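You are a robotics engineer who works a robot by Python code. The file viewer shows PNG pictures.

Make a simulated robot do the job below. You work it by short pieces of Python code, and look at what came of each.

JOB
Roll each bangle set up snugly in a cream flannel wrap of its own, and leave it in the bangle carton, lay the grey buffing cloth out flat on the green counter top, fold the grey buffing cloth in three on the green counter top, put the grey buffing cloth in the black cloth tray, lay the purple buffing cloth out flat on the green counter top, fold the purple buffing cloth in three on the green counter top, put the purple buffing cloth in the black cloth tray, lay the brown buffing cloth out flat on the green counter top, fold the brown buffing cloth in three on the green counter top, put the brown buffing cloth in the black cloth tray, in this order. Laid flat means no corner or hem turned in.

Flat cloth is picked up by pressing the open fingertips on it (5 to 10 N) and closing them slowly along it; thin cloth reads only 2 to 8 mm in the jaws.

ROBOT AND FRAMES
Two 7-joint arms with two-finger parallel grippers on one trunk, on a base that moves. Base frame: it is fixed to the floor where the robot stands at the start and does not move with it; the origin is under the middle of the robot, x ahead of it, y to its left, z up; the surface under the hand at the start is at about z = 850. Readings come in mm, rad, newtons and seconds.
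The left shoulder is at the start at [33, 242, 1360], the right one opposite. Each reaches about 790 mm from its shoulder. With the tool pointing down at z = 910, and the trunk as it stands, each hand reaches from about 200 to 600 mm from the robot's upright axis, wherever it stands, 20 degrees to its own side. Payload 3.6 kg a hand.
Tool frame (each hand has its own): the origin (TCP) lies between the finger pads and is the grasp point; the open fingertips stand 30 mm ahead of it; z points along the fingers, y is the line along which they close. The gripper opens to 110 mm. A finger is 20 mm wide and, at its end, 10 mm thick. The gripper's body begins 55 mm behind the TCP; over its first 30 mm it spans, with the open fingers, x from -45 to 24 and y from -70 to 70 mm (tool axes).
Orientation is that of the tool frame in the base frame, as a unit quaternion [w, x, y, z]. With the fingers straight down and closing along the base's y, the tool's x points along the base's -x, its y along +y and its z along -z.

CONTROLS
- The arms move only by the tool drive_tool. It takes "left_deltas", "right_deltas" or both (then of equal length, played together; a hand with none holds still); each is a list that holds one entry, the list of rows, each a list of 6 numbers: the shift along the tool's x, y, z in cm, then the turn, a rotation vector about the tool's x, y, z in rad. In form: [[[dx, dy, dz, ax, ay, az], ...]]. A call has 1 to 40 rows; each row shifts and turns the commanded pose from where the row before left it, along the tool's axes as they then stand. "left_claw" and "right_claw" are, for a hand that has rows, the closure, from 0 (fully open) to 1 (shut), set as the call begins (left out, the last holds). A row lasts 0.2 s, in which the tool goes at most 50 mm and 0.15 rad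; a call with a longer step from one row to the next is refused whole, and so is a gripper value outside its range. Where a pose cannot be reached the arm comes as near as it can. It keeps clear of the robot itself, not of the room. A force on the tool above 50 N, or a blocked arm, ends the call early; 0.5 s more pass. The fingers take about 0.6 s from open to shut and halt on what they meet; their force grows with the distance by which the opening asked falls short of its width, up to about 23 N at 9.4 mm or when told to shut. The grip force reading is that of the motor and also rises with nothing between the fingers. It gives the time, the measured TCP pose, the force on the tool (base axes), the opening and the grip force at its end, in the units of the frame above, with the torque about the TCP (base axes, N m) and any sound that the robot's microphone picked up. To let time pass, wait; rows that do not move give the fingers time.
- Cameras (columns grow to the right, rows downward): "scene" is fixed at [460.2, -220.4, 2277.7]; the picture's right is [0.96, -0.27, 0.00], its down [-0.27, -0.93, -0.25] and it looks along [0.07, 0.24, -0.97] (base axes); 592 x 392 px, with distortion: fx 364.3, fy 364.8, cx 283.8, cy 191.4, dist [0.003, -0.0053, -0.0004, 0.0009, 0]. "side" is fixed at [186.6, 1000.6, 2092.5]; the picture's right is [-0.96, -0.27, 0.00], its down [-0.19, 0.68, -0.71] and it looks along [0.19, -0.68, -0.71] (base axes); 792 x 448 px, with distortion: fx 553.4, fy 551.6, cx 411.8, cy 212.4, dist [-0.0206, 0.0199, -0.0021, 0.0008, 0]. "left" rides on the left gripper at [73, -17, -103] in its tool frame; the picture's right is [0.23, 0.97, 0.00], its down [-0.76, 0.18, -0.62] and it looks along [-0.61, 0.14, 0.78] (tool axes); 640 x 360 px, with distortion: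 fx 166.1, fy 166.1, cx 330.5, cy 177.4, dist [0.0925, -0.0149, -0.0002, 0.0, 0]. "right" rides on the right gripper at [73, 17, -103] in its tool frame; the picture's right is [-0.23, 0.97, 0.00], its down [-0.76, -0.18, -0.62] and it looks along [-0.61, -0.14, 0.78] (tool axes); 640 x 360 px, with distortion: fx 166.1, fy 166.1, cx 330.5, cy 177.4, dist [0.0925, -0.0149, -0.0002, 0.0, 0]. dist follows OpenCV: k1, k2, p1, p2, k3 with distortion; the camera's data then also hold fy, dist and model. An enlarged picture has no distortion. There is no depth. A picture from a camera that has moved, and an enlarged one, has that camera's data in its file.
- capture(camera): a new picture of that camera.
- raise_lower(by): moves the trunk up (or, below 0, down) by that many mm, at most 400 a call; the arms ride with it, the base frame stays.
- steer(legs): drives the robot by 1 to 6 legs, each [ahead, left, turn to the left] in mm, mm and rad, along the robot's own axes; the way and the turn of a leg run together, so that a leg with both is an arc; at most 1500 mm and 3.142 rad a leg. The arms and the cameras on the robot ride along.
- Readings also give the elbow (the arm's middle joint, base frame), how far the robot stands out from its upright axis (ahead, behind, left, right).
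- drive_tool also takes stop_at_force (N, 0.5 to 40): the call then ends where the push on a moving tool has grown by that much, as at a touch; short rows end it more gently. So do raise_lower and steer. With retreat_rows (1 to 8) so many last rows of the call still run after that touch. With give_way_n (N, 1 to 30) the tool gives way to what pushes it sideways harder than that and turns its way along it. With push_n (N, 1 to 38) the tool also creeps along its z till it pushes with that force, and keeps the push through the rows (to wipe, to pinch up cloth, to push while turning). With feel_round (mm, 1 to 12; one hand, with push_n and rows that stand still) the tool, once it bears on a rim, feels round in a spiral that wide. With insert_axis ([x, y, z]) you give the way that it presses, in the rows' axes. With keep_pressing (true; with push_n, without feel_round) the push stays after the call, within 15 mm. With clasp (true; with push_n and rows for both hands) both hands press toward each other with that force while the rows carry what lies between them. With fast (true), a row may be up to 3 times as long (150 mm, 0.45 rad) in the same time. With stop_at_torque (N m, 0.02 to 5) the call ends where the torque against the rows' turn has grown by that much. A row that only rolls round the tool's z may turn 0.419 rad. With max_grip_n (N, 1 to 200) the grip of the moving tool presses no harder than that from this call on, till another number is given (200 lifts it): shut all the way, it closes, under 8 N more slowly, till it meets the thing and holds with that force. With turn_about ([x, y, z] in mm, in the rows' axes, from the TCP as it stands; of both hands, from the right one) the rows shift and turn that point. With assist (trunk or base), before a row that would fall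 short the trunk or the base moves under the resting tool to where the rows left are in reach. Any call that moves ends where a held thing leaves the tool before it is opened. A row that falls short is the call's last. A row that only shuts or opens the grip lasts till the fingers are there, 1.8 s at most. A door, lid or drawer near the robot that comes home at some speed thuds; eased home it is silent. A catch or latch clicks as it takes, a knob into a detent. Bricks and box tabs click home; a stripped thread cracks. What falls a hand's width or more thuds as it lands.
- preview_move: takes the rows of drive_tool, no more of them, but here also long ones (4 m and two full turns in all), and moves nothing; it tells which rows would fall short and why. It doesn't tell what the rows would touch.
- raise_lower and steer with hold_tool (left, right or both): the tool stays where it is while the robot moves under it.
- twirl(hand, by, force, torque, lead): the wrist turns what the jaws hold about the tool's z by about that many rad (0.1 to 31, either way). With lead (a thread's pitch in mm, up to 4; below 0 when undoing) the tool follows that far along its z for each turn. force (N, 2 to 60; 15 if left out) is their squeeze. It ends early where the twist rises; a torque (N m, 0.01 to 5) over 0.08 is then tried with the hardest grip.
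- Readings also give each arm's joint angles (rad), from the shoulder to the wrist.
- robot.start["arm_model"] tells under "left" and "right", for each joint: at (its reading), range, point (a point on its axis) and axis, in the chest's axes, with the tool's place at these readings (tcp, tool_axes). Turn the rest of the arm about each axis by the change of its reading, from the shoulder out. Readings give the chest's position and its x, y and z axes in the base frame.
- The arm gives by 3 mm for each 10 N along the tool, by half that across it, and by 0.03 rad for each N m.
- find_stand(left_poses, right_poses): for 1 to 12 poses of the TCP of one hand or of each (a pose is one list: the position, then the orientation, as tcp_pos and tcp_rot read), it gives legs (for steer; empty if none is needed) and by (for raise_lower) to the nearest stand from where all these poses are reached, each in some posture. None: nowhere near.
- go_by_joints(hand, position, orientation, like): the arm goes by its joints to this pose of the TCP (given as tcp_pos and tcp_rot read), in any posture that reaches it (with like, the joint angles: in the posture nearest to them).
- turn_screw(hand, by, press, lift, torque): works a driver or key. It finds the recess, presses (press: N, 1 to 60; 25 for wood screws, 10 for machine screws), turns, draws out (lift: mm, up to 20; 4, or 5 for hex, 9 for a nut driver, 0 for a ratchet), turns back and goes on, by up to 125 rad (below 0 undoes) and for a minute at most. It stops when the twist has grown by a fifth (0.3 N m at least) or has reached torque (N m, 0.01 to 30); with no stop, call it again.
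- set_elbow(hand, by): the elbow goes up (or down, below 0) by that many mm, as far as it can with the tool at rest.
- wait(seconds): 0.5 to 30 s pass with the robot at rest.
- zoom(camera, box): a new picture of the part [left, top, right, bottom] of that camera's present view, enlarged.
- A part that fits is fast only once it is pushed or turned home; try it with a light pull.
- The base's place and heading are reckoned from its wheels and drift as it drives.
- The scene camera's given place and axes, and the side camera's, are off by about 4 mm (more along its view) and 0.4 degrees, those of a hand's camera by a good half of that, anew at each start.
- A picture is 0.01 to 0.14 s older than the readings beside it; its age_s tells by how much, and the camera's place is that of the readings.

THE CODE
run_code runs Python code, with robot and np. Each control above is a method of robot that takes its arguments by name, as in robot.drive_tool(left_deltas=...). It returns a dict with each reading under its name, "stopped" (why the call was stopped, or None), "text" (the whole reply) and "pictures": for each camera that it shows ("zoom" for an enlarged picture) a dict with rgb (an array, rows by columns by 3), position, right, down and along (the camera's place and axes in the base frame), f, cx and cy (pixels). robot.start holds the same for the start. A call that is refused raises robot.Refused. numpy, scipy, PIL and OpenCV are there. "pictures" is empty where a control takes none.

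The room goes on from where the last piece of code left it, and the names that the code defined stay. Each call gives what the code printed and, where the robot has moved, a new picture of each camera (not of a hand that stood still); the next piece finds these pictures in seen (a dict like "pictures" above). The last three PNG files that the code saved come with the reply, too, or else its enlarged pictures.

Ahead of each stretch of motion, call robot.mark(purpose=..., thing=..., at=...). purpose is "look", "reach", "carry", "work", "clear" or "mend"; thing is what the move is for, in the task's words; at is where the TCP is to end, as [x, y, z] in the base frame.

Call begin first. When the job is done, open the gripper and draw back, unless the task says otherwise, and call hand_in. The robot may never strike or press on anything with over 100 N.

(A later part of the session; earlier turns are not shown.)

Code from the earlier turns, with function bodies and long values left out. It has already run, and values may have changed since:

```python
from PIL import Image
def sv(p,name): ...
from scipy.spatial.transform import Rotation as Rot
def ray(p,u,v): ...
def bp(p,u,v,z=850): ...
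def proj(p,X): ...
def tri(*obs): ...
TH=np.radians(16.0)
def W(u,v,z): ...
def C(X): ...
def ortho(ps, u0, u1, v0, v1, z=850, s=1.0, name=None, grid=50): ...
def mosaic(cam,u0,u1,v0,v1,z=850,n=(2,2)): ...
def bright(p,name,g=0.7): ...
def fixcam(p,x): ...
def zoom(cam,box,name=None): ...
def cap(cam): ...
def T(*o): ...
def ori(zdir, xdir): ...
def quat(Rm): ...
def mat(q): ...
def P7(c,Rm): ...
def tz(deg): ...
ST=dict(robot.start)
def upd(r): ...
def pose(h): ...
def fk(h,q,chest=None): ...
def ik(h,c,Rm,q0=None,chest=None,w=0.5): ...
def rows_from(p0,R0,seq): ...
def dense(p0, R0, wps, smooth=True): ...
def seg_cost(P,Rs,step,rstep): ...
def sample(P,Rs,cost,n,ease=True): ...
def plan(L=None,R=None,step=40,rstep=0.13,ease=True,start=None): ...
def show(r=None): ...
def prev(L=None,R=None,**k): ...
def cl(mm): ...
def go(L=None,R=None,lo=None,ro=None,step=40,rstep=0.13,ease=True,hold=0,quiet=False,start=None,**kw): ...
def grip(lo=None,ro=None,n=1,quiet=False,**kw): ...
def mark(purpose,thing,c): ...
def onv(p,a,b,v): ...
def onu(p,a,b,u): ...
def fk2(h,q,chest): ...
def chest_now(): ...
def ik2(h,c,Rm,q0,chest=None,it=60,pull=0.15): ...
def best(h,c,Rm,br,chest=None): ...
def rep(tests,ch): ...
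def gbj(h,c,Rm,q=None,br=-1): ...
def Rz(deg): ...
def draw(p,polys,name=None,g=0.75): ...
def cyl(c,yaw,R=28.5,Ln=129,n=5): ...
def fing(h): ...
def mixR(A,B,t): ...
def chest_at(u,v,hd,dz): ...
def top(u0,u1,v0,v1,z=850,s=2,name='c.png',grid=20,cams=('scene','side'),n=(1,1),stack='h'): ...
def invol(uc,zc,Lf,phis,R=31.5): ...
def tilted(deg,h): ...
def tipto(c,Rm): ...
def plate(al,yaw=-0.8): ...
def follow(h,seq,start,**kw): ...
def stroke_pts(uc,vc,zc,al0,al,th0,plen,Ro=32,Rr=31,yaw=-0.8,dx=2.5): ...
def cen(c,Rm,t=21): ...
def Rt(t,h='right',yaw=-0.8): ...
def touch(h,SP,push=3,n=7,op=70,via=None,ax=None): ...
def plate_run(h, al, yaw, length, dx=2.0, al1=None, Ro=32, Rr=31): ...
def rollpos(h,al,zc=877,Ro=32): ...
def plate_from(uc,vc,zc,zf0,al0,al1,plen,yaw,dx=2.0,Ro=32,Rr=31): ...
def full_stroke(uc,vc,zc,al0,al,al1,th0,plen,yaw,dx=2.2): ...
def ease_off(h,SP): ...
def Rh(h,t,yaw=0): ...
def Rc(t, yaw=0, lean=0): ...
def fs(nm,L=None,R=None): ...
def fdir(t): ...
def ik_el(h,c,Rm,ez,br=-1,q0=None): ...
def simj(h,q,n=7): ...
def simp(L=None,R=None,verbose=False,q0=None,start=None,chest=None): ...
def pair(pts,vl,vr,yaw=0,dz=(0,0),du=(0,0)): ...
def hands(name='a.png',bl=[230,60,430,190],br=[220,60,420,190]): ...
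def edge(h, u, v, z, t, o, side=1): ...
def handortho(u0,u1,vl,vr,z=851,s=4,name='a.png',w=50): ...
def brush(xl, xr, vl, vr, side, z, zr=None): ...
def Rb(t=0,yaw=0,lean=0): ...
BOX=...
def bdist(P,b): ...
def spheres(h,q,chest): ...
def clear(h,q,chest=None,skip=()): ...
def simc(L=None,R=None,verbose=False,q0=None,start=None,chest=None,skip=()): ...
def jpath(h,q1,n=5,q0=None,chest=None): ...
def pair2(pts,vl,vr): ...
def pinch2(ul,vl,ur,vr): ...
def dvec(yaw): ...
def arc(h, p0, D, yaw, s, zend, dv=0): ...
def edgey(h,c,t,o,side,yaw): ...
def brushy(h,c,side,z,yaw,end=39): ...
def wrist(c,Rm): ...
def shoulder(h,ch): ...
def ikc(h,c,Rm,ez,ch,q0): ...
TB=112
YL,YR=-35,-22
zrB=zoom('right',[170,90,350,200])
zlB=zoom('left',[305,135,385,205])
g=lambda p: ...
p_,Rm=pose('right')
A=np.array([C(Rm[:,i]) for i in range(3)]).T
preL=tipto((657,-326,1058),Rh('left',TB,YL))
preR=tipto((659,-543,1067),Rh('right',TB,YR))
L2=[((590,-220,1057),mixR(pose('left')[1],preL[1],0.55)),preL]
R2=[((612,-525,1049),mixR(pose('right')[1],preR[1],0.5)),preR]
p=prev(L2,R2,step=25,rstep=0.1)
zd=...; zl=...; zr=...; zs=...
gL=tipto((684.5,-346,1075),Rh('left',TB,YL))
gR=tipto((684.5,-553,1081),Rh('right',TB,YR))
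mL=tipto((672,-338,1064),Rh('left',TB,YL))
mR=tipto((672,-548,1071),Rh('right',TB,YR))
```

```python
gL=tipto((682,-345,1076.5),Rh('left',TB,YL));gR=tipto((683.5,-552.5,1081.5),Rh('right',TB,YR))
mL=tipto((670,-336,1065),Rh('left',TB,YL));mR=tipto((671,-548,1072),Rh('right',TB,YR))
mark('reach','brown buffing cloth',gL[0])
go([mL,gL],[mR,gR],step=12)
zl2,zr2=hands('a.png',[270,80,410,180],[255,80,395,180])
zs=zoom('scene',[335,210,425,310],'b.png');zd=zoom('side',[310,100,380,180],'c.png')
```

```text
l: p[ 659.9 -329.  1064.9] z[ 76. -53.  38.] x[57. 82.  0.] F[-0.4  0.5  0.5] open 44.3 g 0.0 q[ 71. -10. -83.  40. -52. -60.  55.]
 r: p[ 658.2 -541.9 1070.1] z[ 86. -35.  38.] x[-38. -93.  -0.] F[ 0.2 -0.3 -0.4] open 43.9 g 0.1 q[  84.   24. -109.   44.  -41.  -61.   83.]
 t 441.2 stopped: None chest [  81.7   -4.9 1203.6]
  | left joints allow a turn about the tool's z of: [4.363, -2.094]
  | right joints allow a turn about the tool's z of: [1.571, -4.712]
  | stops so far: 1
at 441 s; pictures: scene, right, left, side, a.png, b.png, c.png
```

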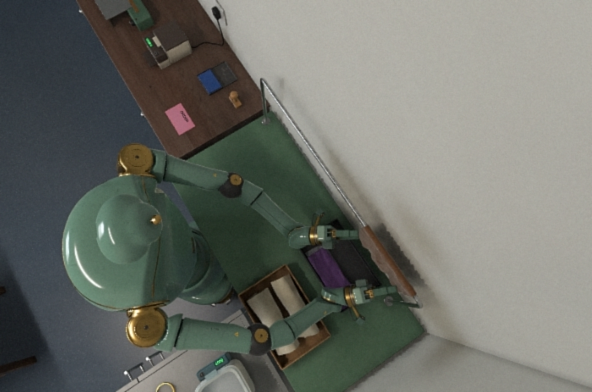

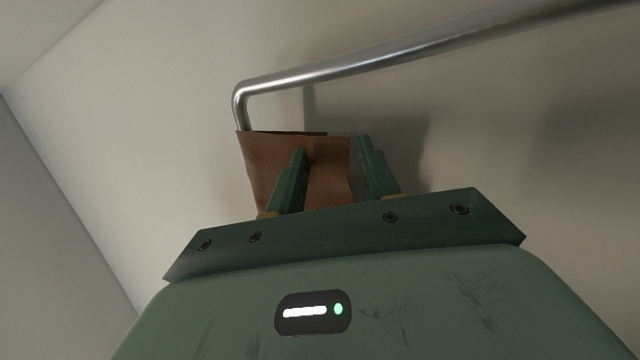

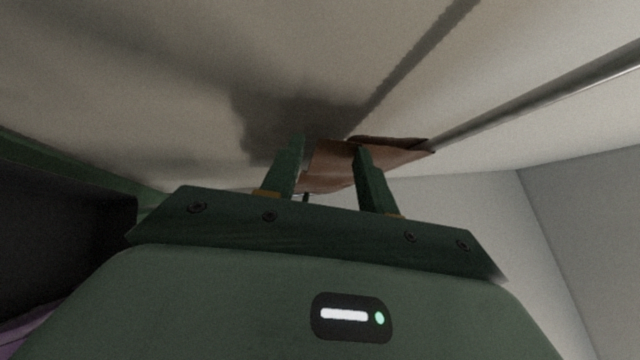

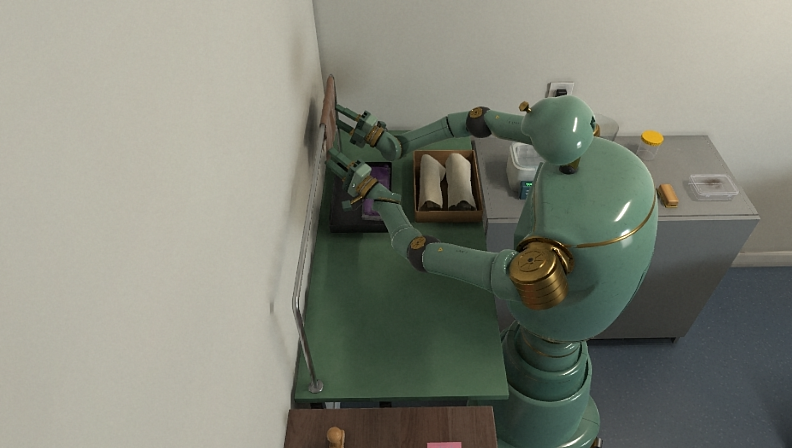

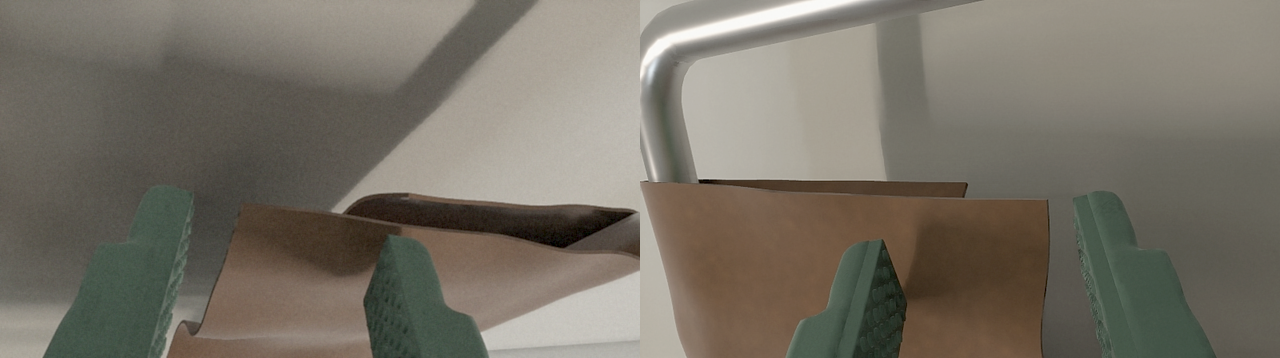

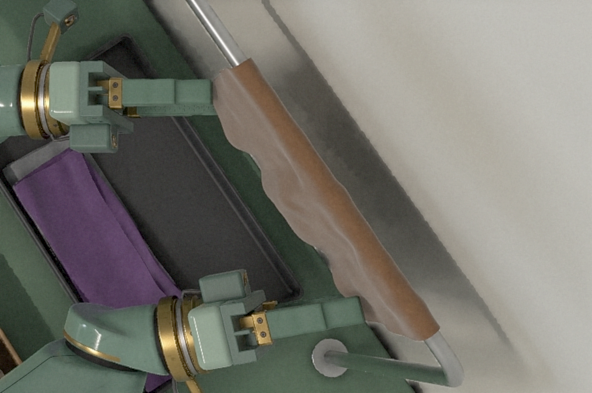

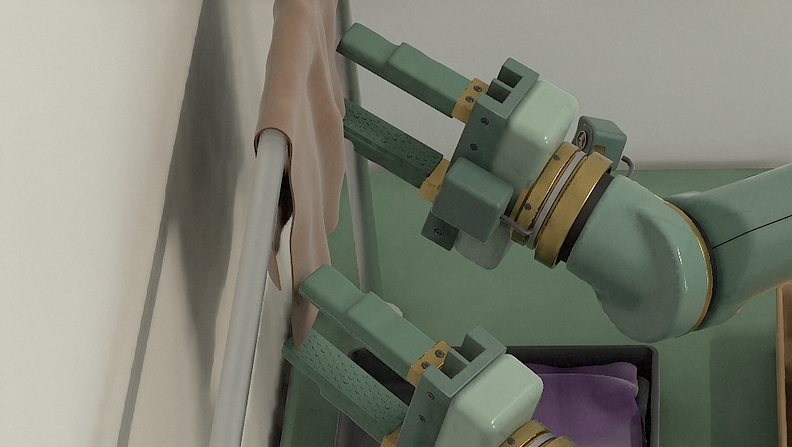

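```python
grip(lo=0,ro=0,n=2,max_grip_n=22)
zl3,zr3=hands('a.png',[270,80,410,180],[255,80,395,180])
def pair3(pts):
    L=[];R=[]
    for u,v,z,t,ya,yl,yr,w in pts:
        n=dvec(ya+90)*w/2;c=np.array([u,v,z],float)
        L.append(tipto(c+n,Rh('left',t,yl)));R.append(tipto(c-n,Rh('right',t,yr)))
    return L,R
P=[(642,-440,1100,106,0,-33,-22,209),(598,-425,1135,93,-2,-30,-22,212),(560,-400,1180,78,-5,-27,-22,213),(520,-365,1215,68,-9,-25,-22,214),(480,-310,1235,60,-15,-23,-22,214),(460,-240,1235,55,-22,-22,-22,214)]
L,R=pair3(P)
res=simc(L,R,verbose=True,skip=('brown',))
for a,b in zip(L,R): print(np.round(a[0]+30*C(a[1][:,2]*1000)/1000),np.round(b[0]+30*C(b[1][:,2]*1000)/1000))
```

```text
l: p[ 659.1 -328.7 1065.7] z[ 76. -53.  37.] x[57. 82. -0.] F[-0.5  0.5  0.5] open 1.8 g 22.9 q[ 71. -10. -83.  40. -52. -60.  54.]
 r: p[ 658.6 -542.2 1070.2] z[ 86. -35.  38.] x[-38. -93.  -0.] F[ 0.4 -0.3 -0.5] open 2.0 g 23.0 q[  84.   24. -109.   44.  -41.  -61.   83.]
 t 442.1 stopped: None chest [  81.7   -4.9 1203.6]
  | left joints allow a turn about the tool's z of: [4.363, -2.094]
  | right joints allow a turn about the tool's z of: [1.571, -4.712]
  | stops so far: 1
   l [ 639. -324. 1079.] [ 69.  -6. -79.  55. -43. -62.  40.] 0 el [ 422.   54. 1060.] (86, 'tray', 'wrist')
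   l [ 618. -320. 1091.] [ 68.  -3. -76.  65. -35. -65.  28.] 0 el [ 425.   66. 1052.] (105, 'rolls', 'wrist')
   l [ 603. -314. 1107.] [ 67.  -2. -72.  74. -25. -69.  17.] 0 el [ 426.   73. 1048.] (122, 'rolls', 'body')
   l [ 587. -308. 1122.] [ 66.  -2. -68.  81. -15. -75.   8.] 0 el [ 425.   73. 1046.] (130, 'rolls', 'body')
   l [ 572. -302. 1139.] [ 65.  -4. -64.  87.  -7. -82.   1.] 0 el [ 421.   68. 1045.] (140, 'counter', 'upper')
   l [ 561. -294. 1157.] [ 65.  -6. -60.  91.   1. -90.  -4.] 0 el [ 416.   59. 1046.] (141, 'counter', 'upper')
   l [ 550. -286. 1174.] [ 64.  -9. -55.  94.   8. -98.  -8.] 0 el [ 408.   45. 1048.] (143, 'counter', 'upper')
   l [ 539. -277. 1191.] [  64.  -13.  -50.   96.   14. -107.  -11.] 0 el [ 397.   30. 1051.] (146, 'counter', 'upper')
   l [ 528. -265. 1205.] [  63.  -16.  -46.   98.   17. -115.  -13.] 0 el [ 386.   17. 1053.] (148, 'counter', 'upper')
   l [ 517. -254. 1219.] [  63.  -20.  -41.  100.   20. -123.  -14.] 0 el [ 372.    1. 1057.] (152, 'counter', 'upper')
   l [ 507. -240. 1230.] [  65.  -21.  -40.  102.   28. -134.   -9.] 0 el [ 374.   -4. 1066.] (161, 'counter', 'upper')
   l [ 499. -224. 1237.] [  66.  -21.  -39.  105.   38. -146.   -1.] 0 el [ 378.   -5. 1074.] (169, 'counter', 'upper')
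   l [ 490. -208. 1245.] [  68.  -21.  -38.  107.   53. -162.   12.] 0 el [ 382.   -7. 1082.] (177, 'counter', 'upper')
   l [ 483. -191. 1250.] [  67.  -21.  -36.  110.   53. -162.   10.] 18 el [ 379.   -5. 1075.] (170, 'counter', 'upper')
   l [ 481. -171. 1251.] [  64.  -21.  -34.  113.   51. -162.    6.] 30 el [ 374.   -2. 1063.] (158, 'counter', 'upper')
   l [ 479. -151. 1252.] [  61.  -21.  -32.  117.   49. -162.    2.] 42 el [ 369.    1. 1051.] (146, 'counter', 'upper')
   l [ 477. -132. 1252.] [  59.  -21.  -30.  120.   47. -162.   -2.] 54 el [ 363.    5. 1041.] (136, 'counter', 'upper')
 sim l err 53.7 maxstep 16 clear (86, 'tray', 'wrist', (np.float64(639.0), np.float64(-324.0), np.float64(1079.0))) end el [ 363.    5. 1041.] q [  59.  -21.  -30.  120.   47. -162.   -2.]
   r [ 637. -538. 1081.] [  87.   32. -108.   60.  -35.  -61.   74.] 0 el [ 208. -470. 1140.] (57, 'rolls', 'wrist')
   r [ 616. -534. 1091.] [  89.   38. -108.   72.  -30.  -61.   66.] 0 el [ 183. -492. 1155.] (67, 'rolls', 'wrist')
   r [ 598. -529. 1107.] [  94.   44. -109.   82.  -21.  -59.   56.] 0 el [ 160. -509. 1175.] (95, 'rolls', 'wrist')
   r [ 579. -523. 1122.] [  98.   48. -110.   91.  -12.  -57.   47.] 0 el [ 139. -521. 1195.] (126, 'rolls', 'wrist')
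   r [ 562. -517. 1139.] [ 104.   52. -111.   98.   -1.  -56.   39.] 0 el [ 121. -528. 1214.] (145, 'rolls', 'body')
   r [ 548. -509. 1157.] [ 110.   54. -113.  104.   11.  -56.   30.] 0 el [ 106. -532. 1235.] (165, 'rail', 'body')
   r [ 533. -501. 1174.] [ 117.   56. -115.  108.   24.  -56.   22.] 0 el [  93. -533. 1256.] (177, 'rwall', 'upper')
   r [ 518. -491. 1191.] [ 123.   57. -116.  111.   37.  -58.   16.] 0 el [  82. -532. 1273.] (178, 'rwall', 'upper')
   r [ 502. -479. 1205.] [ 128.   58. -117.  115.   47.  -61.   12.] 0 el [  71. -531. 1287.] (179, 'rwall', 'upper')
   r [ 486. -467. 1219.] [ 133.   58. -117.  117.   57.  -64.    9.] 0 el [  62. -529. 1300.] (181, 'rwall', 'upper')
   r [ 470. -452. 1230.] [ 137.   58. -117.  120.   65.  -68.    7.] 0 el [  55. -526. 1310.] (184, 'rwall', 'upper')
   r [ 455. -434. 1237.] [ 141.   58. -117.  123.   72.  -72.    8.] 0 el [  50. -523. 1320.] (187, 'rwall', 'upper')
   r [ 440. -417. 1245.] [ 144.   57. -117.  125.   79.  -76.    9.] 0 el [  46. -519. 1331.] (191, 'rwall', 'upper')
   r [ 426. -398. 1250.] [ 147.   56. -116.  127.   85.  -79.   11.] 0 el [  45. -513. 1343.] (197, 'rwall', 'upper')
   r [ 416. -375. 1251.] [ 149.   53. -116.  130.   90.  -82.   15.] 0 el [  49. -505. 1356.] (205, 'rwall', 'upper')
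   r [ 407. -353. 1252.] [ 151.   50. -115.  131.   94.  -84.   19.] 0 el [  54. -496. 1370.] (214, 'rwall', 'upper')
   r [ 397. -330. 1252.] [ 153.   47. -115.  133.   98.  -86.   23.] 0 el [  58. -485. 1385.] (225, 'rwall', 'upper')
 sim r err 0.0 maxstep 16 clear (57, 'rolls', 'wrist', (np.float64(637.0), np.float64(-538.0), np.float64(1081.0))) end el [  58. -485. 1385.] q [ 153.   47. -115.  133.   98.  -86.   23.]
[ 642. -336. 1100.] [ 642. -544. 1100.]
[ 602. -319. 1135.] [ 594. -531. 1135.]
[ 569. -294. 1180.] [ 551. -506. 1180.]
[ 537. -259. 1215.] [ 503. -471. 1215.]
[ 508. -207. 1235.] [ 452. -413. 1235.]
[ 500. -141. 1235.] [ 420. -339. 1235.]
at 442 s; pictures: scene, right, left, side, a.png
```

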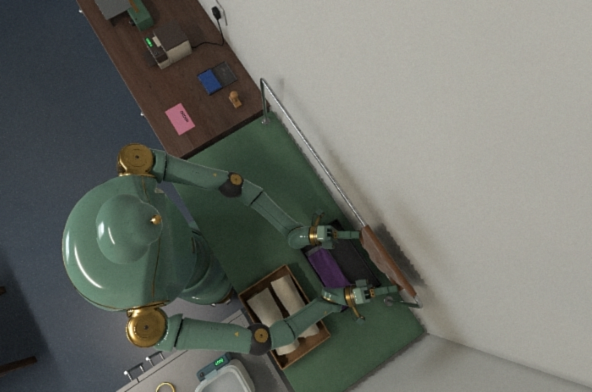

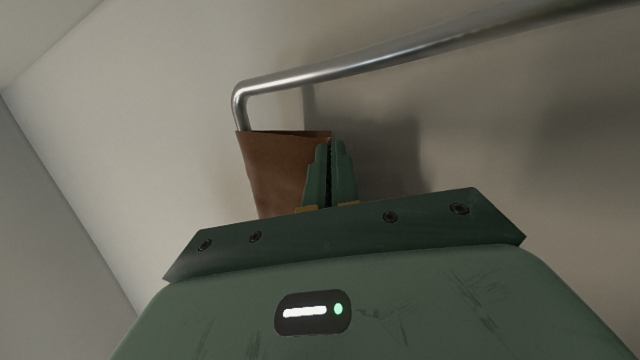

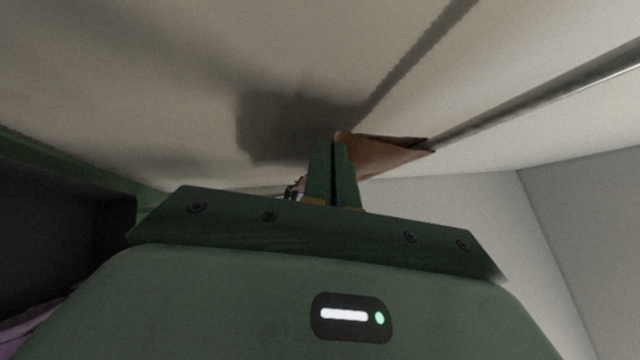

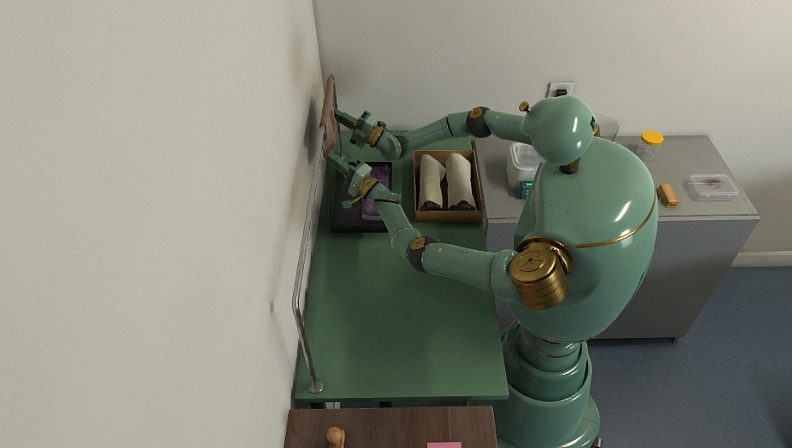

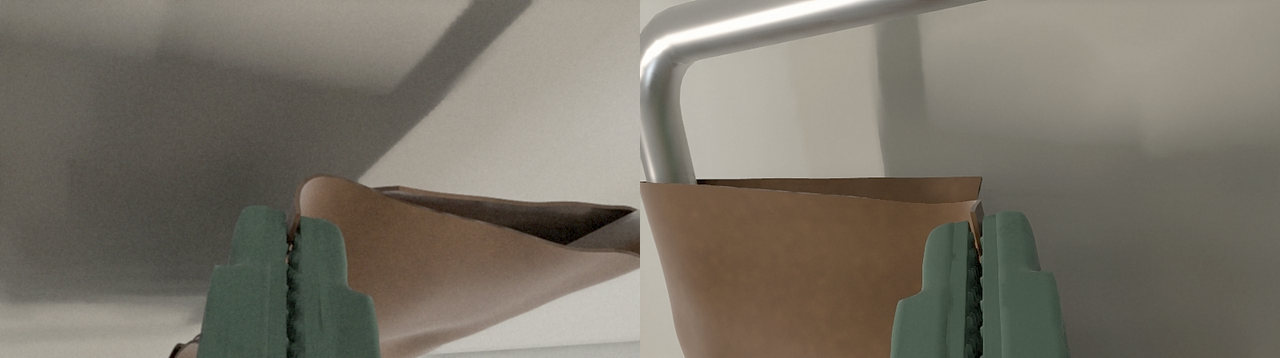

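```python
def Rl(h,t,yaw,lean):
    s=1 if h=='left' else -1
    Rm=Rh(h,t,yaw)@Rot.from_rotvec([0,-s*np.radians(lean),0]).as_matrix();return Rm
print(np.round(C(Rl('left',45,0,20)[:,2]*100)),np.round(C(Rl('right',45,0,20)[:,2]*100)))
def pair4(pts):
    L=[];R=[]
    for u,v,z,t,ya,ll,lr,w in pts:
        n=dvec(ya+90)*w/2;c=np.array([u,v,z],float)
        L.append(tipto(c+n,Rl('left',t,ya,ll)));R.append(tipto(c-n,Rl('right',t,ya,lr)))
    return L,R
P=[(642,-442,1100,106,0,32,21,209),(598,-428,1135,93,-1,29,19,212),(560,-405,1180,77,-3,26,16,213),(522,-375,1228,66,-5,24,14,214),(485,-335,1268,58,-7,22,12,214),(448,-285,1288,54,-8,22,12,214)]
L,R=pair4(P)
pL,RLm=pose('left');chN=chest_now()
for ez in(1110,1135,1160):
    qL,e=ikc('left',pL,RLm,ez,chN,np.array(ST['left_joint angles']));print(ez,np.round(qL*57.3),np.round(C(fk2('left',qL,chN)[2][3])))
    res=simc(L,R,q0={'left':qL,'right':np.array(ST['right_joint angles'])},skip=('brown',))
print(C(ST['left_elbow']))
```

```text
[ 66. -34. -66.] [ 66. -34. -66.]
1110 [  81.  -11. -110.   40.  -24.  -71.   65.] [ 422.   23. 1106.]
 sim l err 0.0 maxstep 16 clear (87, 'tray', 'wrist', (np.float64(641.0), np.float64(-326.0), np.float64(1077.0))) end el [ 480.  107. 1259.] q [ 105.    7.  -54.  115.  119. -159.   66.]
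 sim r err 0.0 maxstep 14 clear (57, 'rolls', 'wrist', (np.float64(640.0), np.float64(-539.0), np.float64(1080.0))) end el [  18. -468. 1411.] q [ 168.   47. -129.  121.  104.  -72.   -6.]
1135 [  88.  -15. -130.   40.   -4.  -76.   75.] [ 419.    8. 1132.]
 sim l err 0.0 maxstep 14 clear (87, 'tray', 'wrist', (np.float64(641.0), np.float64(-326.0), np.float64(1077.0))) end el [ 457.  171. 1362.] q [ 128.   17.  -77.  115.  107. -115.   49.]
 sim r err 0.0 maxstep 14 clear (57, 'rolls', 'wrist', (np.float64(640.0), np.float64(-539.0), np.float64(1080.0))) end el [  18. -468. 1411.] q [ 168.   47. -129.  121.  104.  -72.   -6.]
1160 [  92.  -19. -144.   40.    9.  -79.   82.] [ 411.   -4. 1147.]
 sim l err 0.0 maxstep 14 clear (87, 'tray', 'wrist', (np.float64(641.0), np.float64(-326.0), np.float64(1077.0))) end el [ 408.  198. 1426.] q [145.  18. -95. 115. 105. -92.  43.]
 sim r err 0.0 maxstep 14 clear (57, 'rolls', 'wrist', (np.float64(640.0), np.float64(-539.0), np.float64(1080.0))) end el [  18. -468. 1411.] q [ 168.   47. -129.  121.  104.  -72.   -6.]
[ 412.    32.7 1069.8]
at 442 s; pictures: none, as the robot has not moved
```

```python
P=[(642,-442,1100,106,0,32,21,209),(598,-428,1135,93,-1,29,19,212),(560,-405,1178,78,-3,26,16,213),(522,-375,1220,68,-4,24,14,214),(482,-335,1252,61,-5,22,12,214),(441,-288,1270,57,-6,22,12,214)]
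L,R=pair4(P)
mark('carry','brown buffing cloth',L[-1][0])
r=upd(robot.set_elbow(hand='left',by=55));show(r);print(C(ST['left_elbow']))
res=simc(L,R,skip=('brown',))
p=prev(L,R,step=22,rstep=0.1)
if 'every row' in p['text']:
    go(L,R,step=22,rstep=0.1)
    hands('a.png',[130,20,530,260],[110,20,510,260])
    zd=zoom('side',[290,40,500,260],'c.png')
```

```text
l: p[ 659.7 -329.  1065.7] z[ 76. -53.  38.] x[58. 82.  0.] F[-0.5  0.5  0.5] open 1.8 g 22.7 q[  85.  -13. -123.   40.  -12.  -75.   72.]
 r: p[ 658.1 -542.5 1070.6] z[ 86. -35.  38.] x[-38. -93.  -0.] F[ 0.4 -0.3 -0.4] open 2.0 g 22.6 q[  84.   24. -109.   44.  -41.  -61.   83.]
 t 443.6 stopped: None chest [  81.7   -5.1 1203.5]
  | stops so far: 1
[ 421.3   14.5 1123. ]
 sim l err 0.0 maxstep 14 clear (87, 'tray', 'wrist', (np.float64(641.0), np.float64(-326.0), np.float64(1078.0))) end el [ 472.  133. 1314.] q [ 117.   11.  -70.  118.  109. -137.   63.]
 sim r err 0.0 maxstep 15 clear (57, 'rolls', 'wrist', (np.float64(639.0), np.float64(-540.0), np.float64(1080.0))) end el [  12. -487. 1390.] q [ 165.   52. -128.  126.   96.  -71.   -3.]
n [19, 19] every row is in reach
 l: p[ 431.4 -167.9 1285.7] z[ 73. -45. -51.] x[ 40.  89. -21.] F[-0.3  0.2  0.9] open 1.8 g 23.0 q[ 119.   12.  -71.  118.  108. -134.   62.]
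 r: p[ 404.4 -385.7 1284.8] z[ 80. -29. -53.] x[-27. -96.  12.] F[ 0.3 -0.4 -0.4] open 2.0 g 22.9 q[ 152.   57. -112.  127.   97.  -83.   -2.]
 t 448.1 stopped: None chest [  81.6   -5.1 1203.5]
  | left joints allow a turn about the tool's z of: [4.189, -2.094]
  | right joints allow a turn about the tool's z of: [2.967, -2.967]
  | stops so far: 1
at 450 s; pictures: scene, right, left, side, a.png, c.png
```

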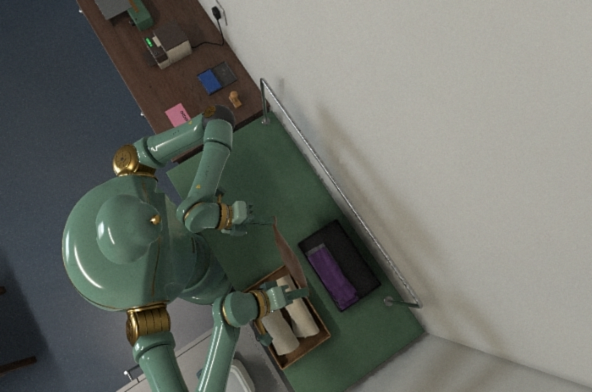

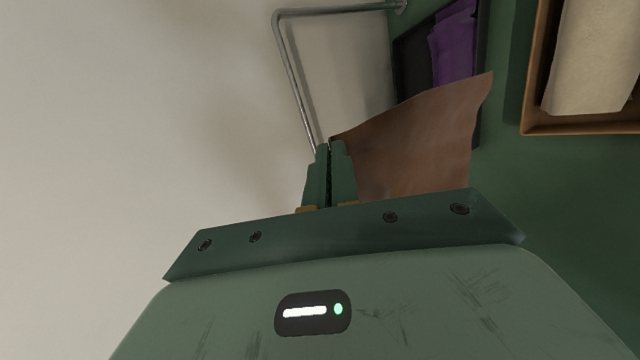

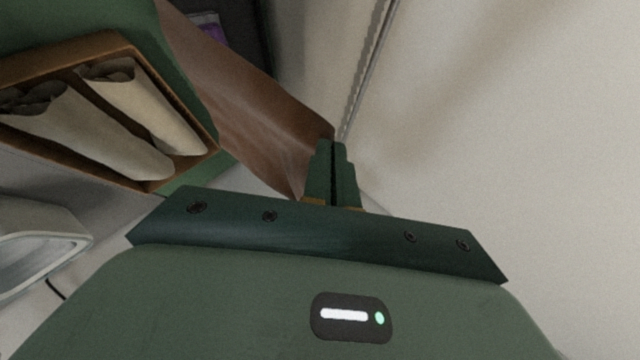

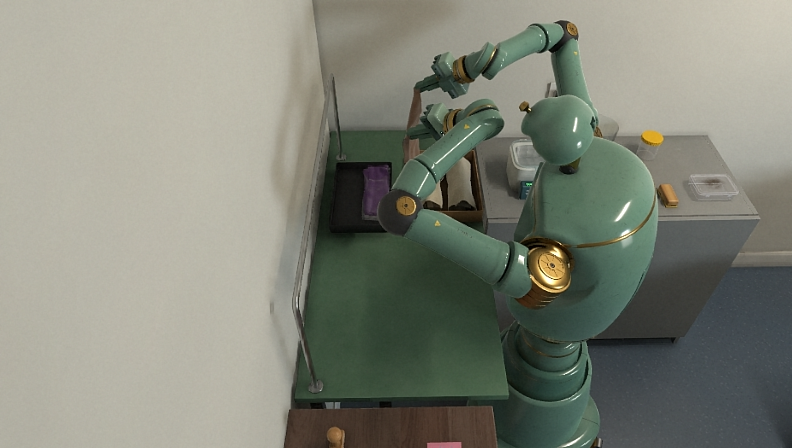

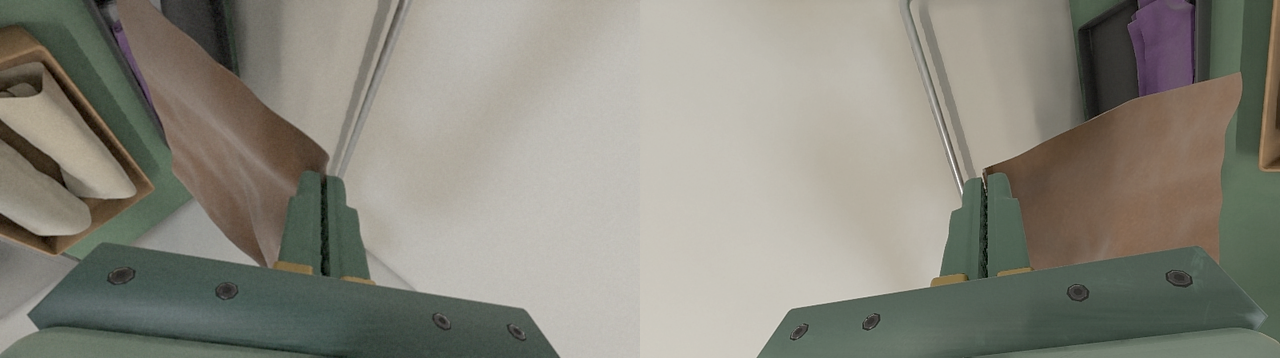

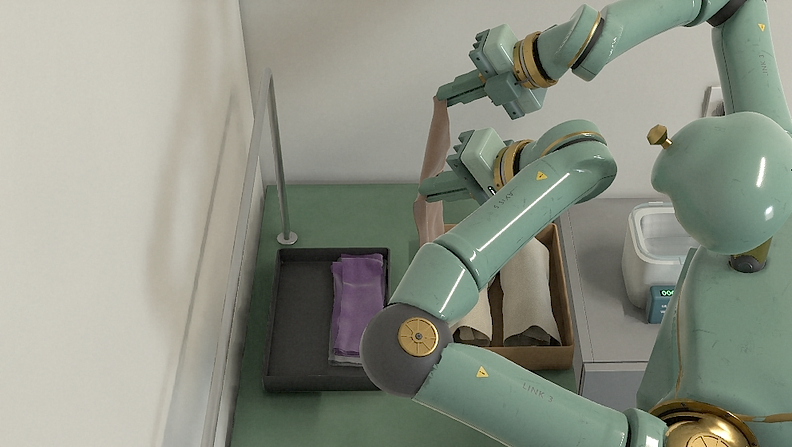

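```python
mark('carry','brown buffing cloth',(370,108,890))
r=upd(robot.steer(legs=[[0,0,0.383]]));show(r)
x,y,hdg=ST['robot x, y, heading'];print(C([x,y,0]),np.degrees(hdg-TH),C(ST['right_elbow']),C(ST['left_elbow']))
BOX.pop('brown')
PA=[(560,-50,1205,52,8,22,12,214),(620,-8,1135,47,2,22,12,214),(652,2,1104,45,0,22,12,214)]
PB=[(648,2,1082,45,0,22,12,214),(612,2,1065,45,0,22,12,214),(580,2,1040,45,0,22,12,214),(515,2,972,44,0,22,12,214),(450,2,905,42,0,22,12,214),(408,2,877,34,0,22,12,214),(380,2,866,25,0,22,12,214)]
L,R=pair4(PA+PB);simc(L,R)
L,R=pair4(PA);simc(L,R);p=prev(L,R,step=25)
```

```text
l: p[ 470.9   -7.4 1285.9] z[ 85. -14. -51.] x[  4.  98. -21.] F[-0.8  0.1  1. ] open 1.8 g 22.3 q[ 118.   12.  -71.  118.  108. -134.   62.]
 r: p[ 527.2 -219.7 1285.2] z[ 85.   3. -53.] x[ 11. -99.  11.] F[ 0.2 -0.6 -0.5] open 2.0 g 23.5 q[ 151.   57. -112.  127.   97.  -83.   -2.]
 t 452.9 stopped: None chest [  85.2   12.6 1203.8]
  | stops so far: 1
[35.2 13.1  0. ] -0.5874353109808544 [ 225.8 -475.5 1351.1] [ 392.4  291.1 1321. ]
 sim l err 0.9 maxstep 8 clear (28, 'rail', 'body', (np.float64(632.0), np.float64(120.0), np.float64(1120.0))) end el [211. 462. 993.] q [ 31.  46. -60. 142.  55. -93.   9.]
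 sim r err 0.0 maxstep 6 clear (31, 'rail', 'body', (np.float64(631.0), np.float64(-99.0), np.float64(1121.0))) end el [ 413. -240. 1250.] q [ 110.    6. -134.  134.   84.  -92.   76.]
 sim l err 0.0 maxstep 8 clear (28, 'rail', 'body', (np.float64(632.0), np.float64(120.0), np.float64(1124.0))) end el [ 366.  397. 1101.] q [ 72.  31. -47. 106.  79. -94. -14.]
 sim r err 0.0 maxstep 6 clear (31, 'rail', 'body', (np.float64(631.0), np.float64(-99.0), np.float64(1125.0))) end el [ 371. -302. 1348.] q [ 129.   18. -120.   99.   94.  -85.   25.]
n [12, 12] every row is in reach
at 454 s; pictures: scene, right, left, side
```

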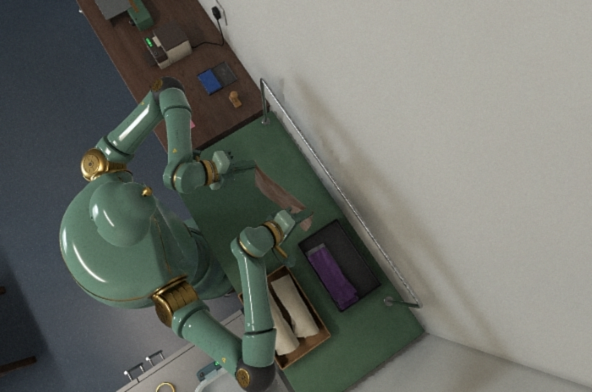

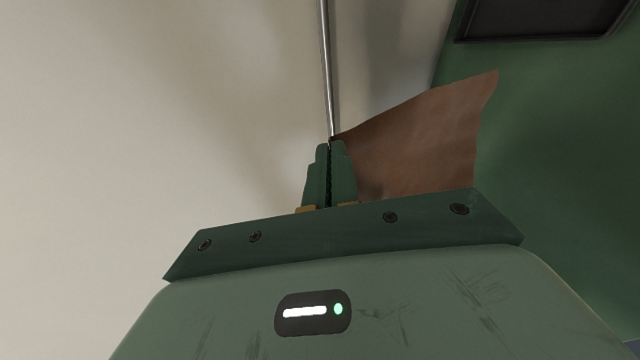

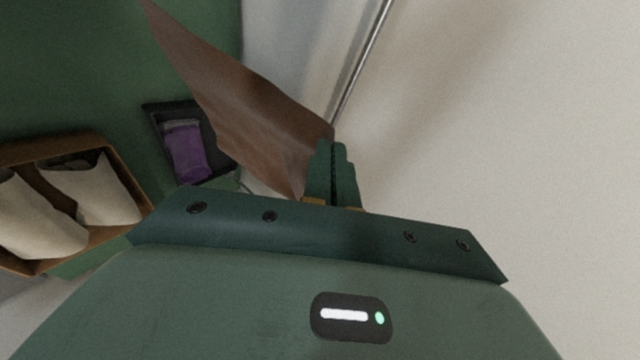

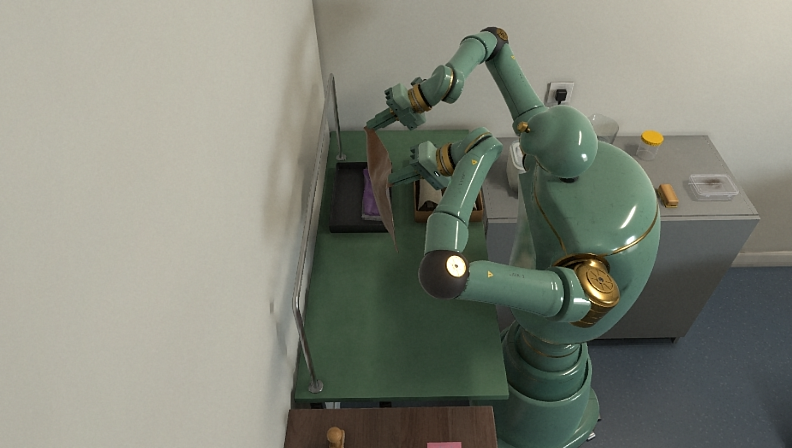

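```python
PA=[(555,-50,1205,52,8,22,12,214),(615,-8,1135,47,2,22,12,214),(646,2,1104,45,0,22,12,214)]
L,R=pair4(PA);simc(L,R)
mark('carry','brown buffing cloth',(372,118,890))
go(L,R,step=25)
zl,zr=hands('a.png',[130,0,530,240],[110,0,510,240])
zd=zoom('side',[290,190,440,360],'c.png');zs=zoom('scene',[230,100,370,240],'b.png')
```

```text
sim l err 0.0 maxstep 8 clear (33, 'rail', 'body', (np.float64(626.0), np.float64(120.0), np.float64(1124.0))) end el [ 364.  399. 1101.] q [ 72.  32. -47. 107.  79. -95. -13.]
 sim r err 0.0 maxstep 6 clear (37, 'rail', 'body', (np.float64(625.0), np.float64(-99.0), np.float64(1125.0))) end el [ 369. -303. 1351.] q [ 130.   18. -120.  100.   94.  -85.   26.]
 l: p[ 626.9  120.6 1122.9] z[ 66. -37. -66.] x[ 26.  93. -26.] F[-0.9  0.1  0.8] open 1.8 g 22.8 q[ 73.  32. -49. 107.  79. -94. -12.]
 r: p[ 625.8  -98.2 1124.8] z[ 69. -20. -69.] x[-14. -98.  15.] F[ 0.1 -0.1 -0.4] open 2.0 g 22.5 q[ 129.   19. -119.  101.   94.  -86.   26.]
 t 457.8 stopped: None chest [  85.2   13.3 1203.8]
  | left joints allow a turn about the tool's z of: [2.793, -3.316]
  | right joints allow a turn about the tool's z of: [2.443, -3.316]
  | stops so far: 1
at 460 s; pictures: scene, right, left, side, a.png, c.png, b.png
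```

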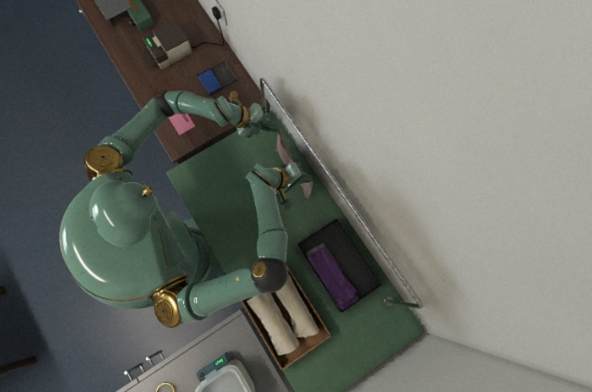

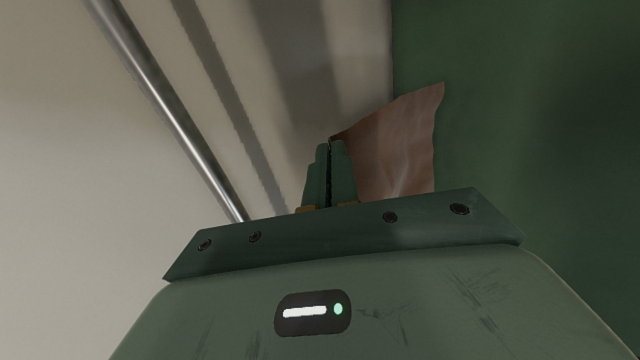

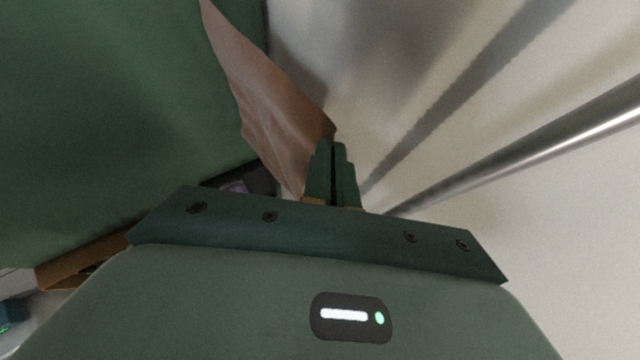

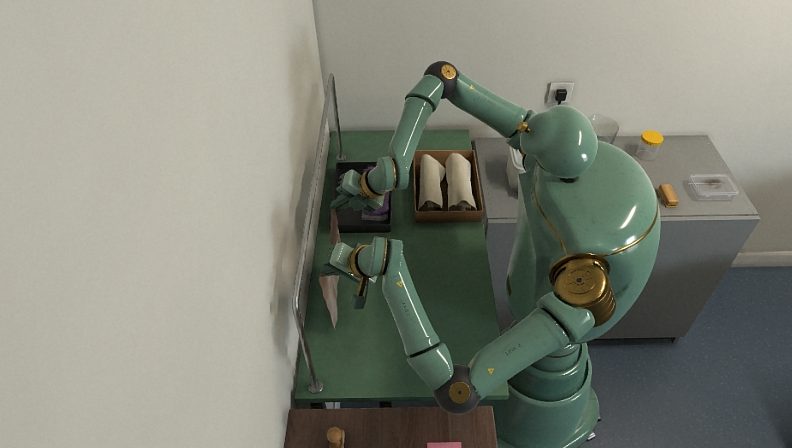

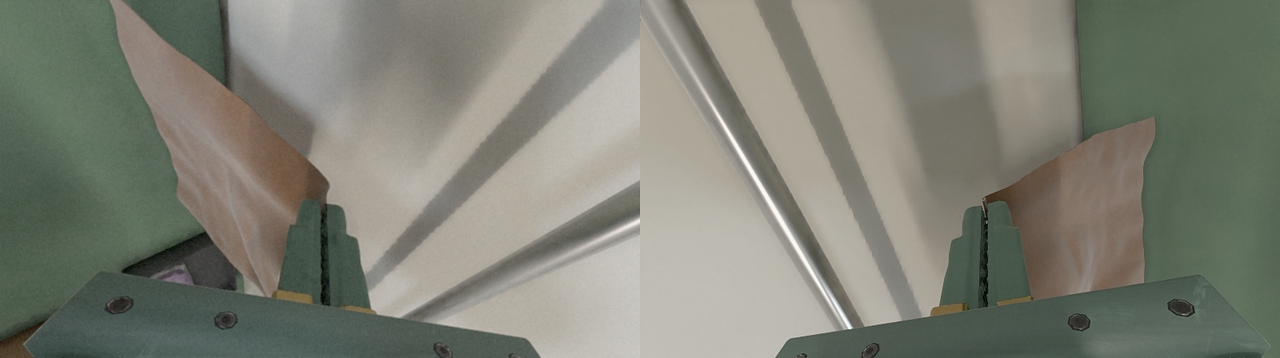

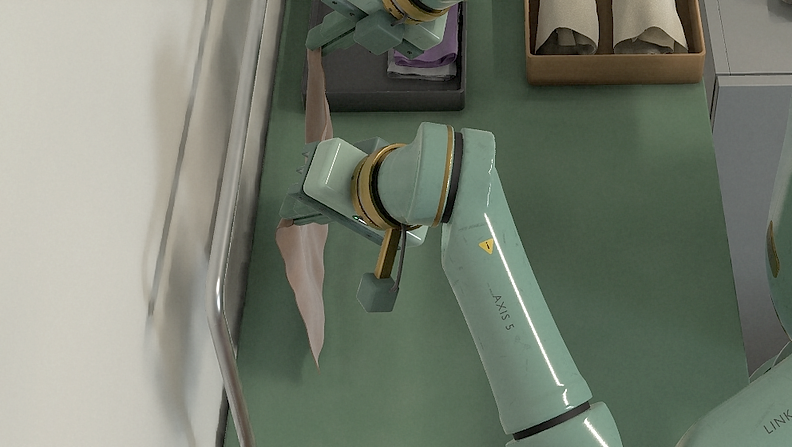

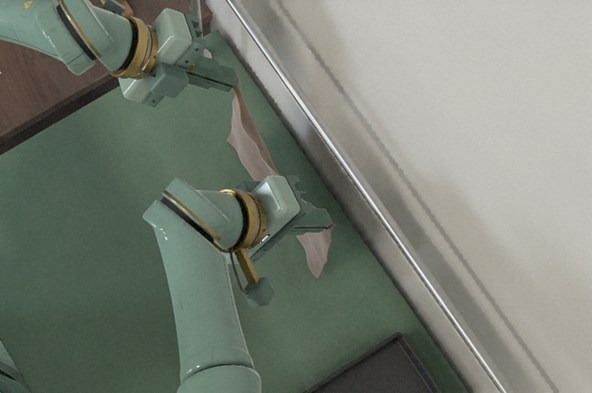

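```python
Xl,e1=T((zs,227,140),(zd,317,370));print(Xl,e1)
dz_=float(np.clip(Xl[2]-878,-12,8));print('dz',dz_)
PB=[(643,2,1082+dz_,45,0,22,12,214),(610,2,1065+dz_,45,0,22,12,214),(578,2,1040+dz_,45,0,22,12,214),(514,2,972,44,0,22,12,214),(450,2,905,42,0,21,12,214),(408,2,877,34,0,20,12,214),(380,2,865,25,0,18,11,214)]
L,R=pair4(PB);simc(L,R)
p=prev(L,R,step=20)
if 'every row' in p['text']:
    mark('carry','brown buffing cloth',L[-1][0])
    go(L,R,step=20)
    top(300,700,-180,200,z=851,s=2.0)
    hands('a.png',[280,60,520,220],[140,60,380,220])
```

```text
[646.9 125.8 874.3] [0.7, 0.7]
dz -3.6840691377043413
 sim l err 0.8 maxstep 7 clear (36, 'rail', 'body', (np.float64(623.0), np.float64(120.0), np.float64(1099.0))) end el [223. 449. 986.] q [  33.   43.  -62.  142.   56. -102.   15.]
 sim r err 0.0 maxstep 6 clear (39, 'rail', 'body', (np.float64(622.0), np.float64(-99.0), np.float64(1100.0))) end el [ 413. -248. 1245.] q [ 109.    7. -134.  135.   83.  -93.   76.]
n [19, 19] every row is in reach
 l: p[366.9 118.2 892.5] z[ 40. -31. -86.] x[ 13.  95. -28.] F[-0.3 -0.   0.9] open 1.8 g 23.0 q[  33.   43.  -62.  143.   57. -103.   15.]
 r: p[367.4 -99.5 891.2] z[ 41. -19. -89.] x[ -9. -98.  18.] F[ 0.2 -0.2 -0.2] open 2.0 g 22.8 q[ 107.    9. -132.  135.   84.  -96.   76.]
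 t 464.5 stopped: None chest [  85.2   13.4 1203.7]
  | left joints allow a turn about the tool's z of: [4.189, -3.491]
  | right joints allow a turn about the tool's z of: [1.571, -4.363]
  | stops so far: 1
at 464 s; pictures: scene, right, left, side, c.png, a.png
```

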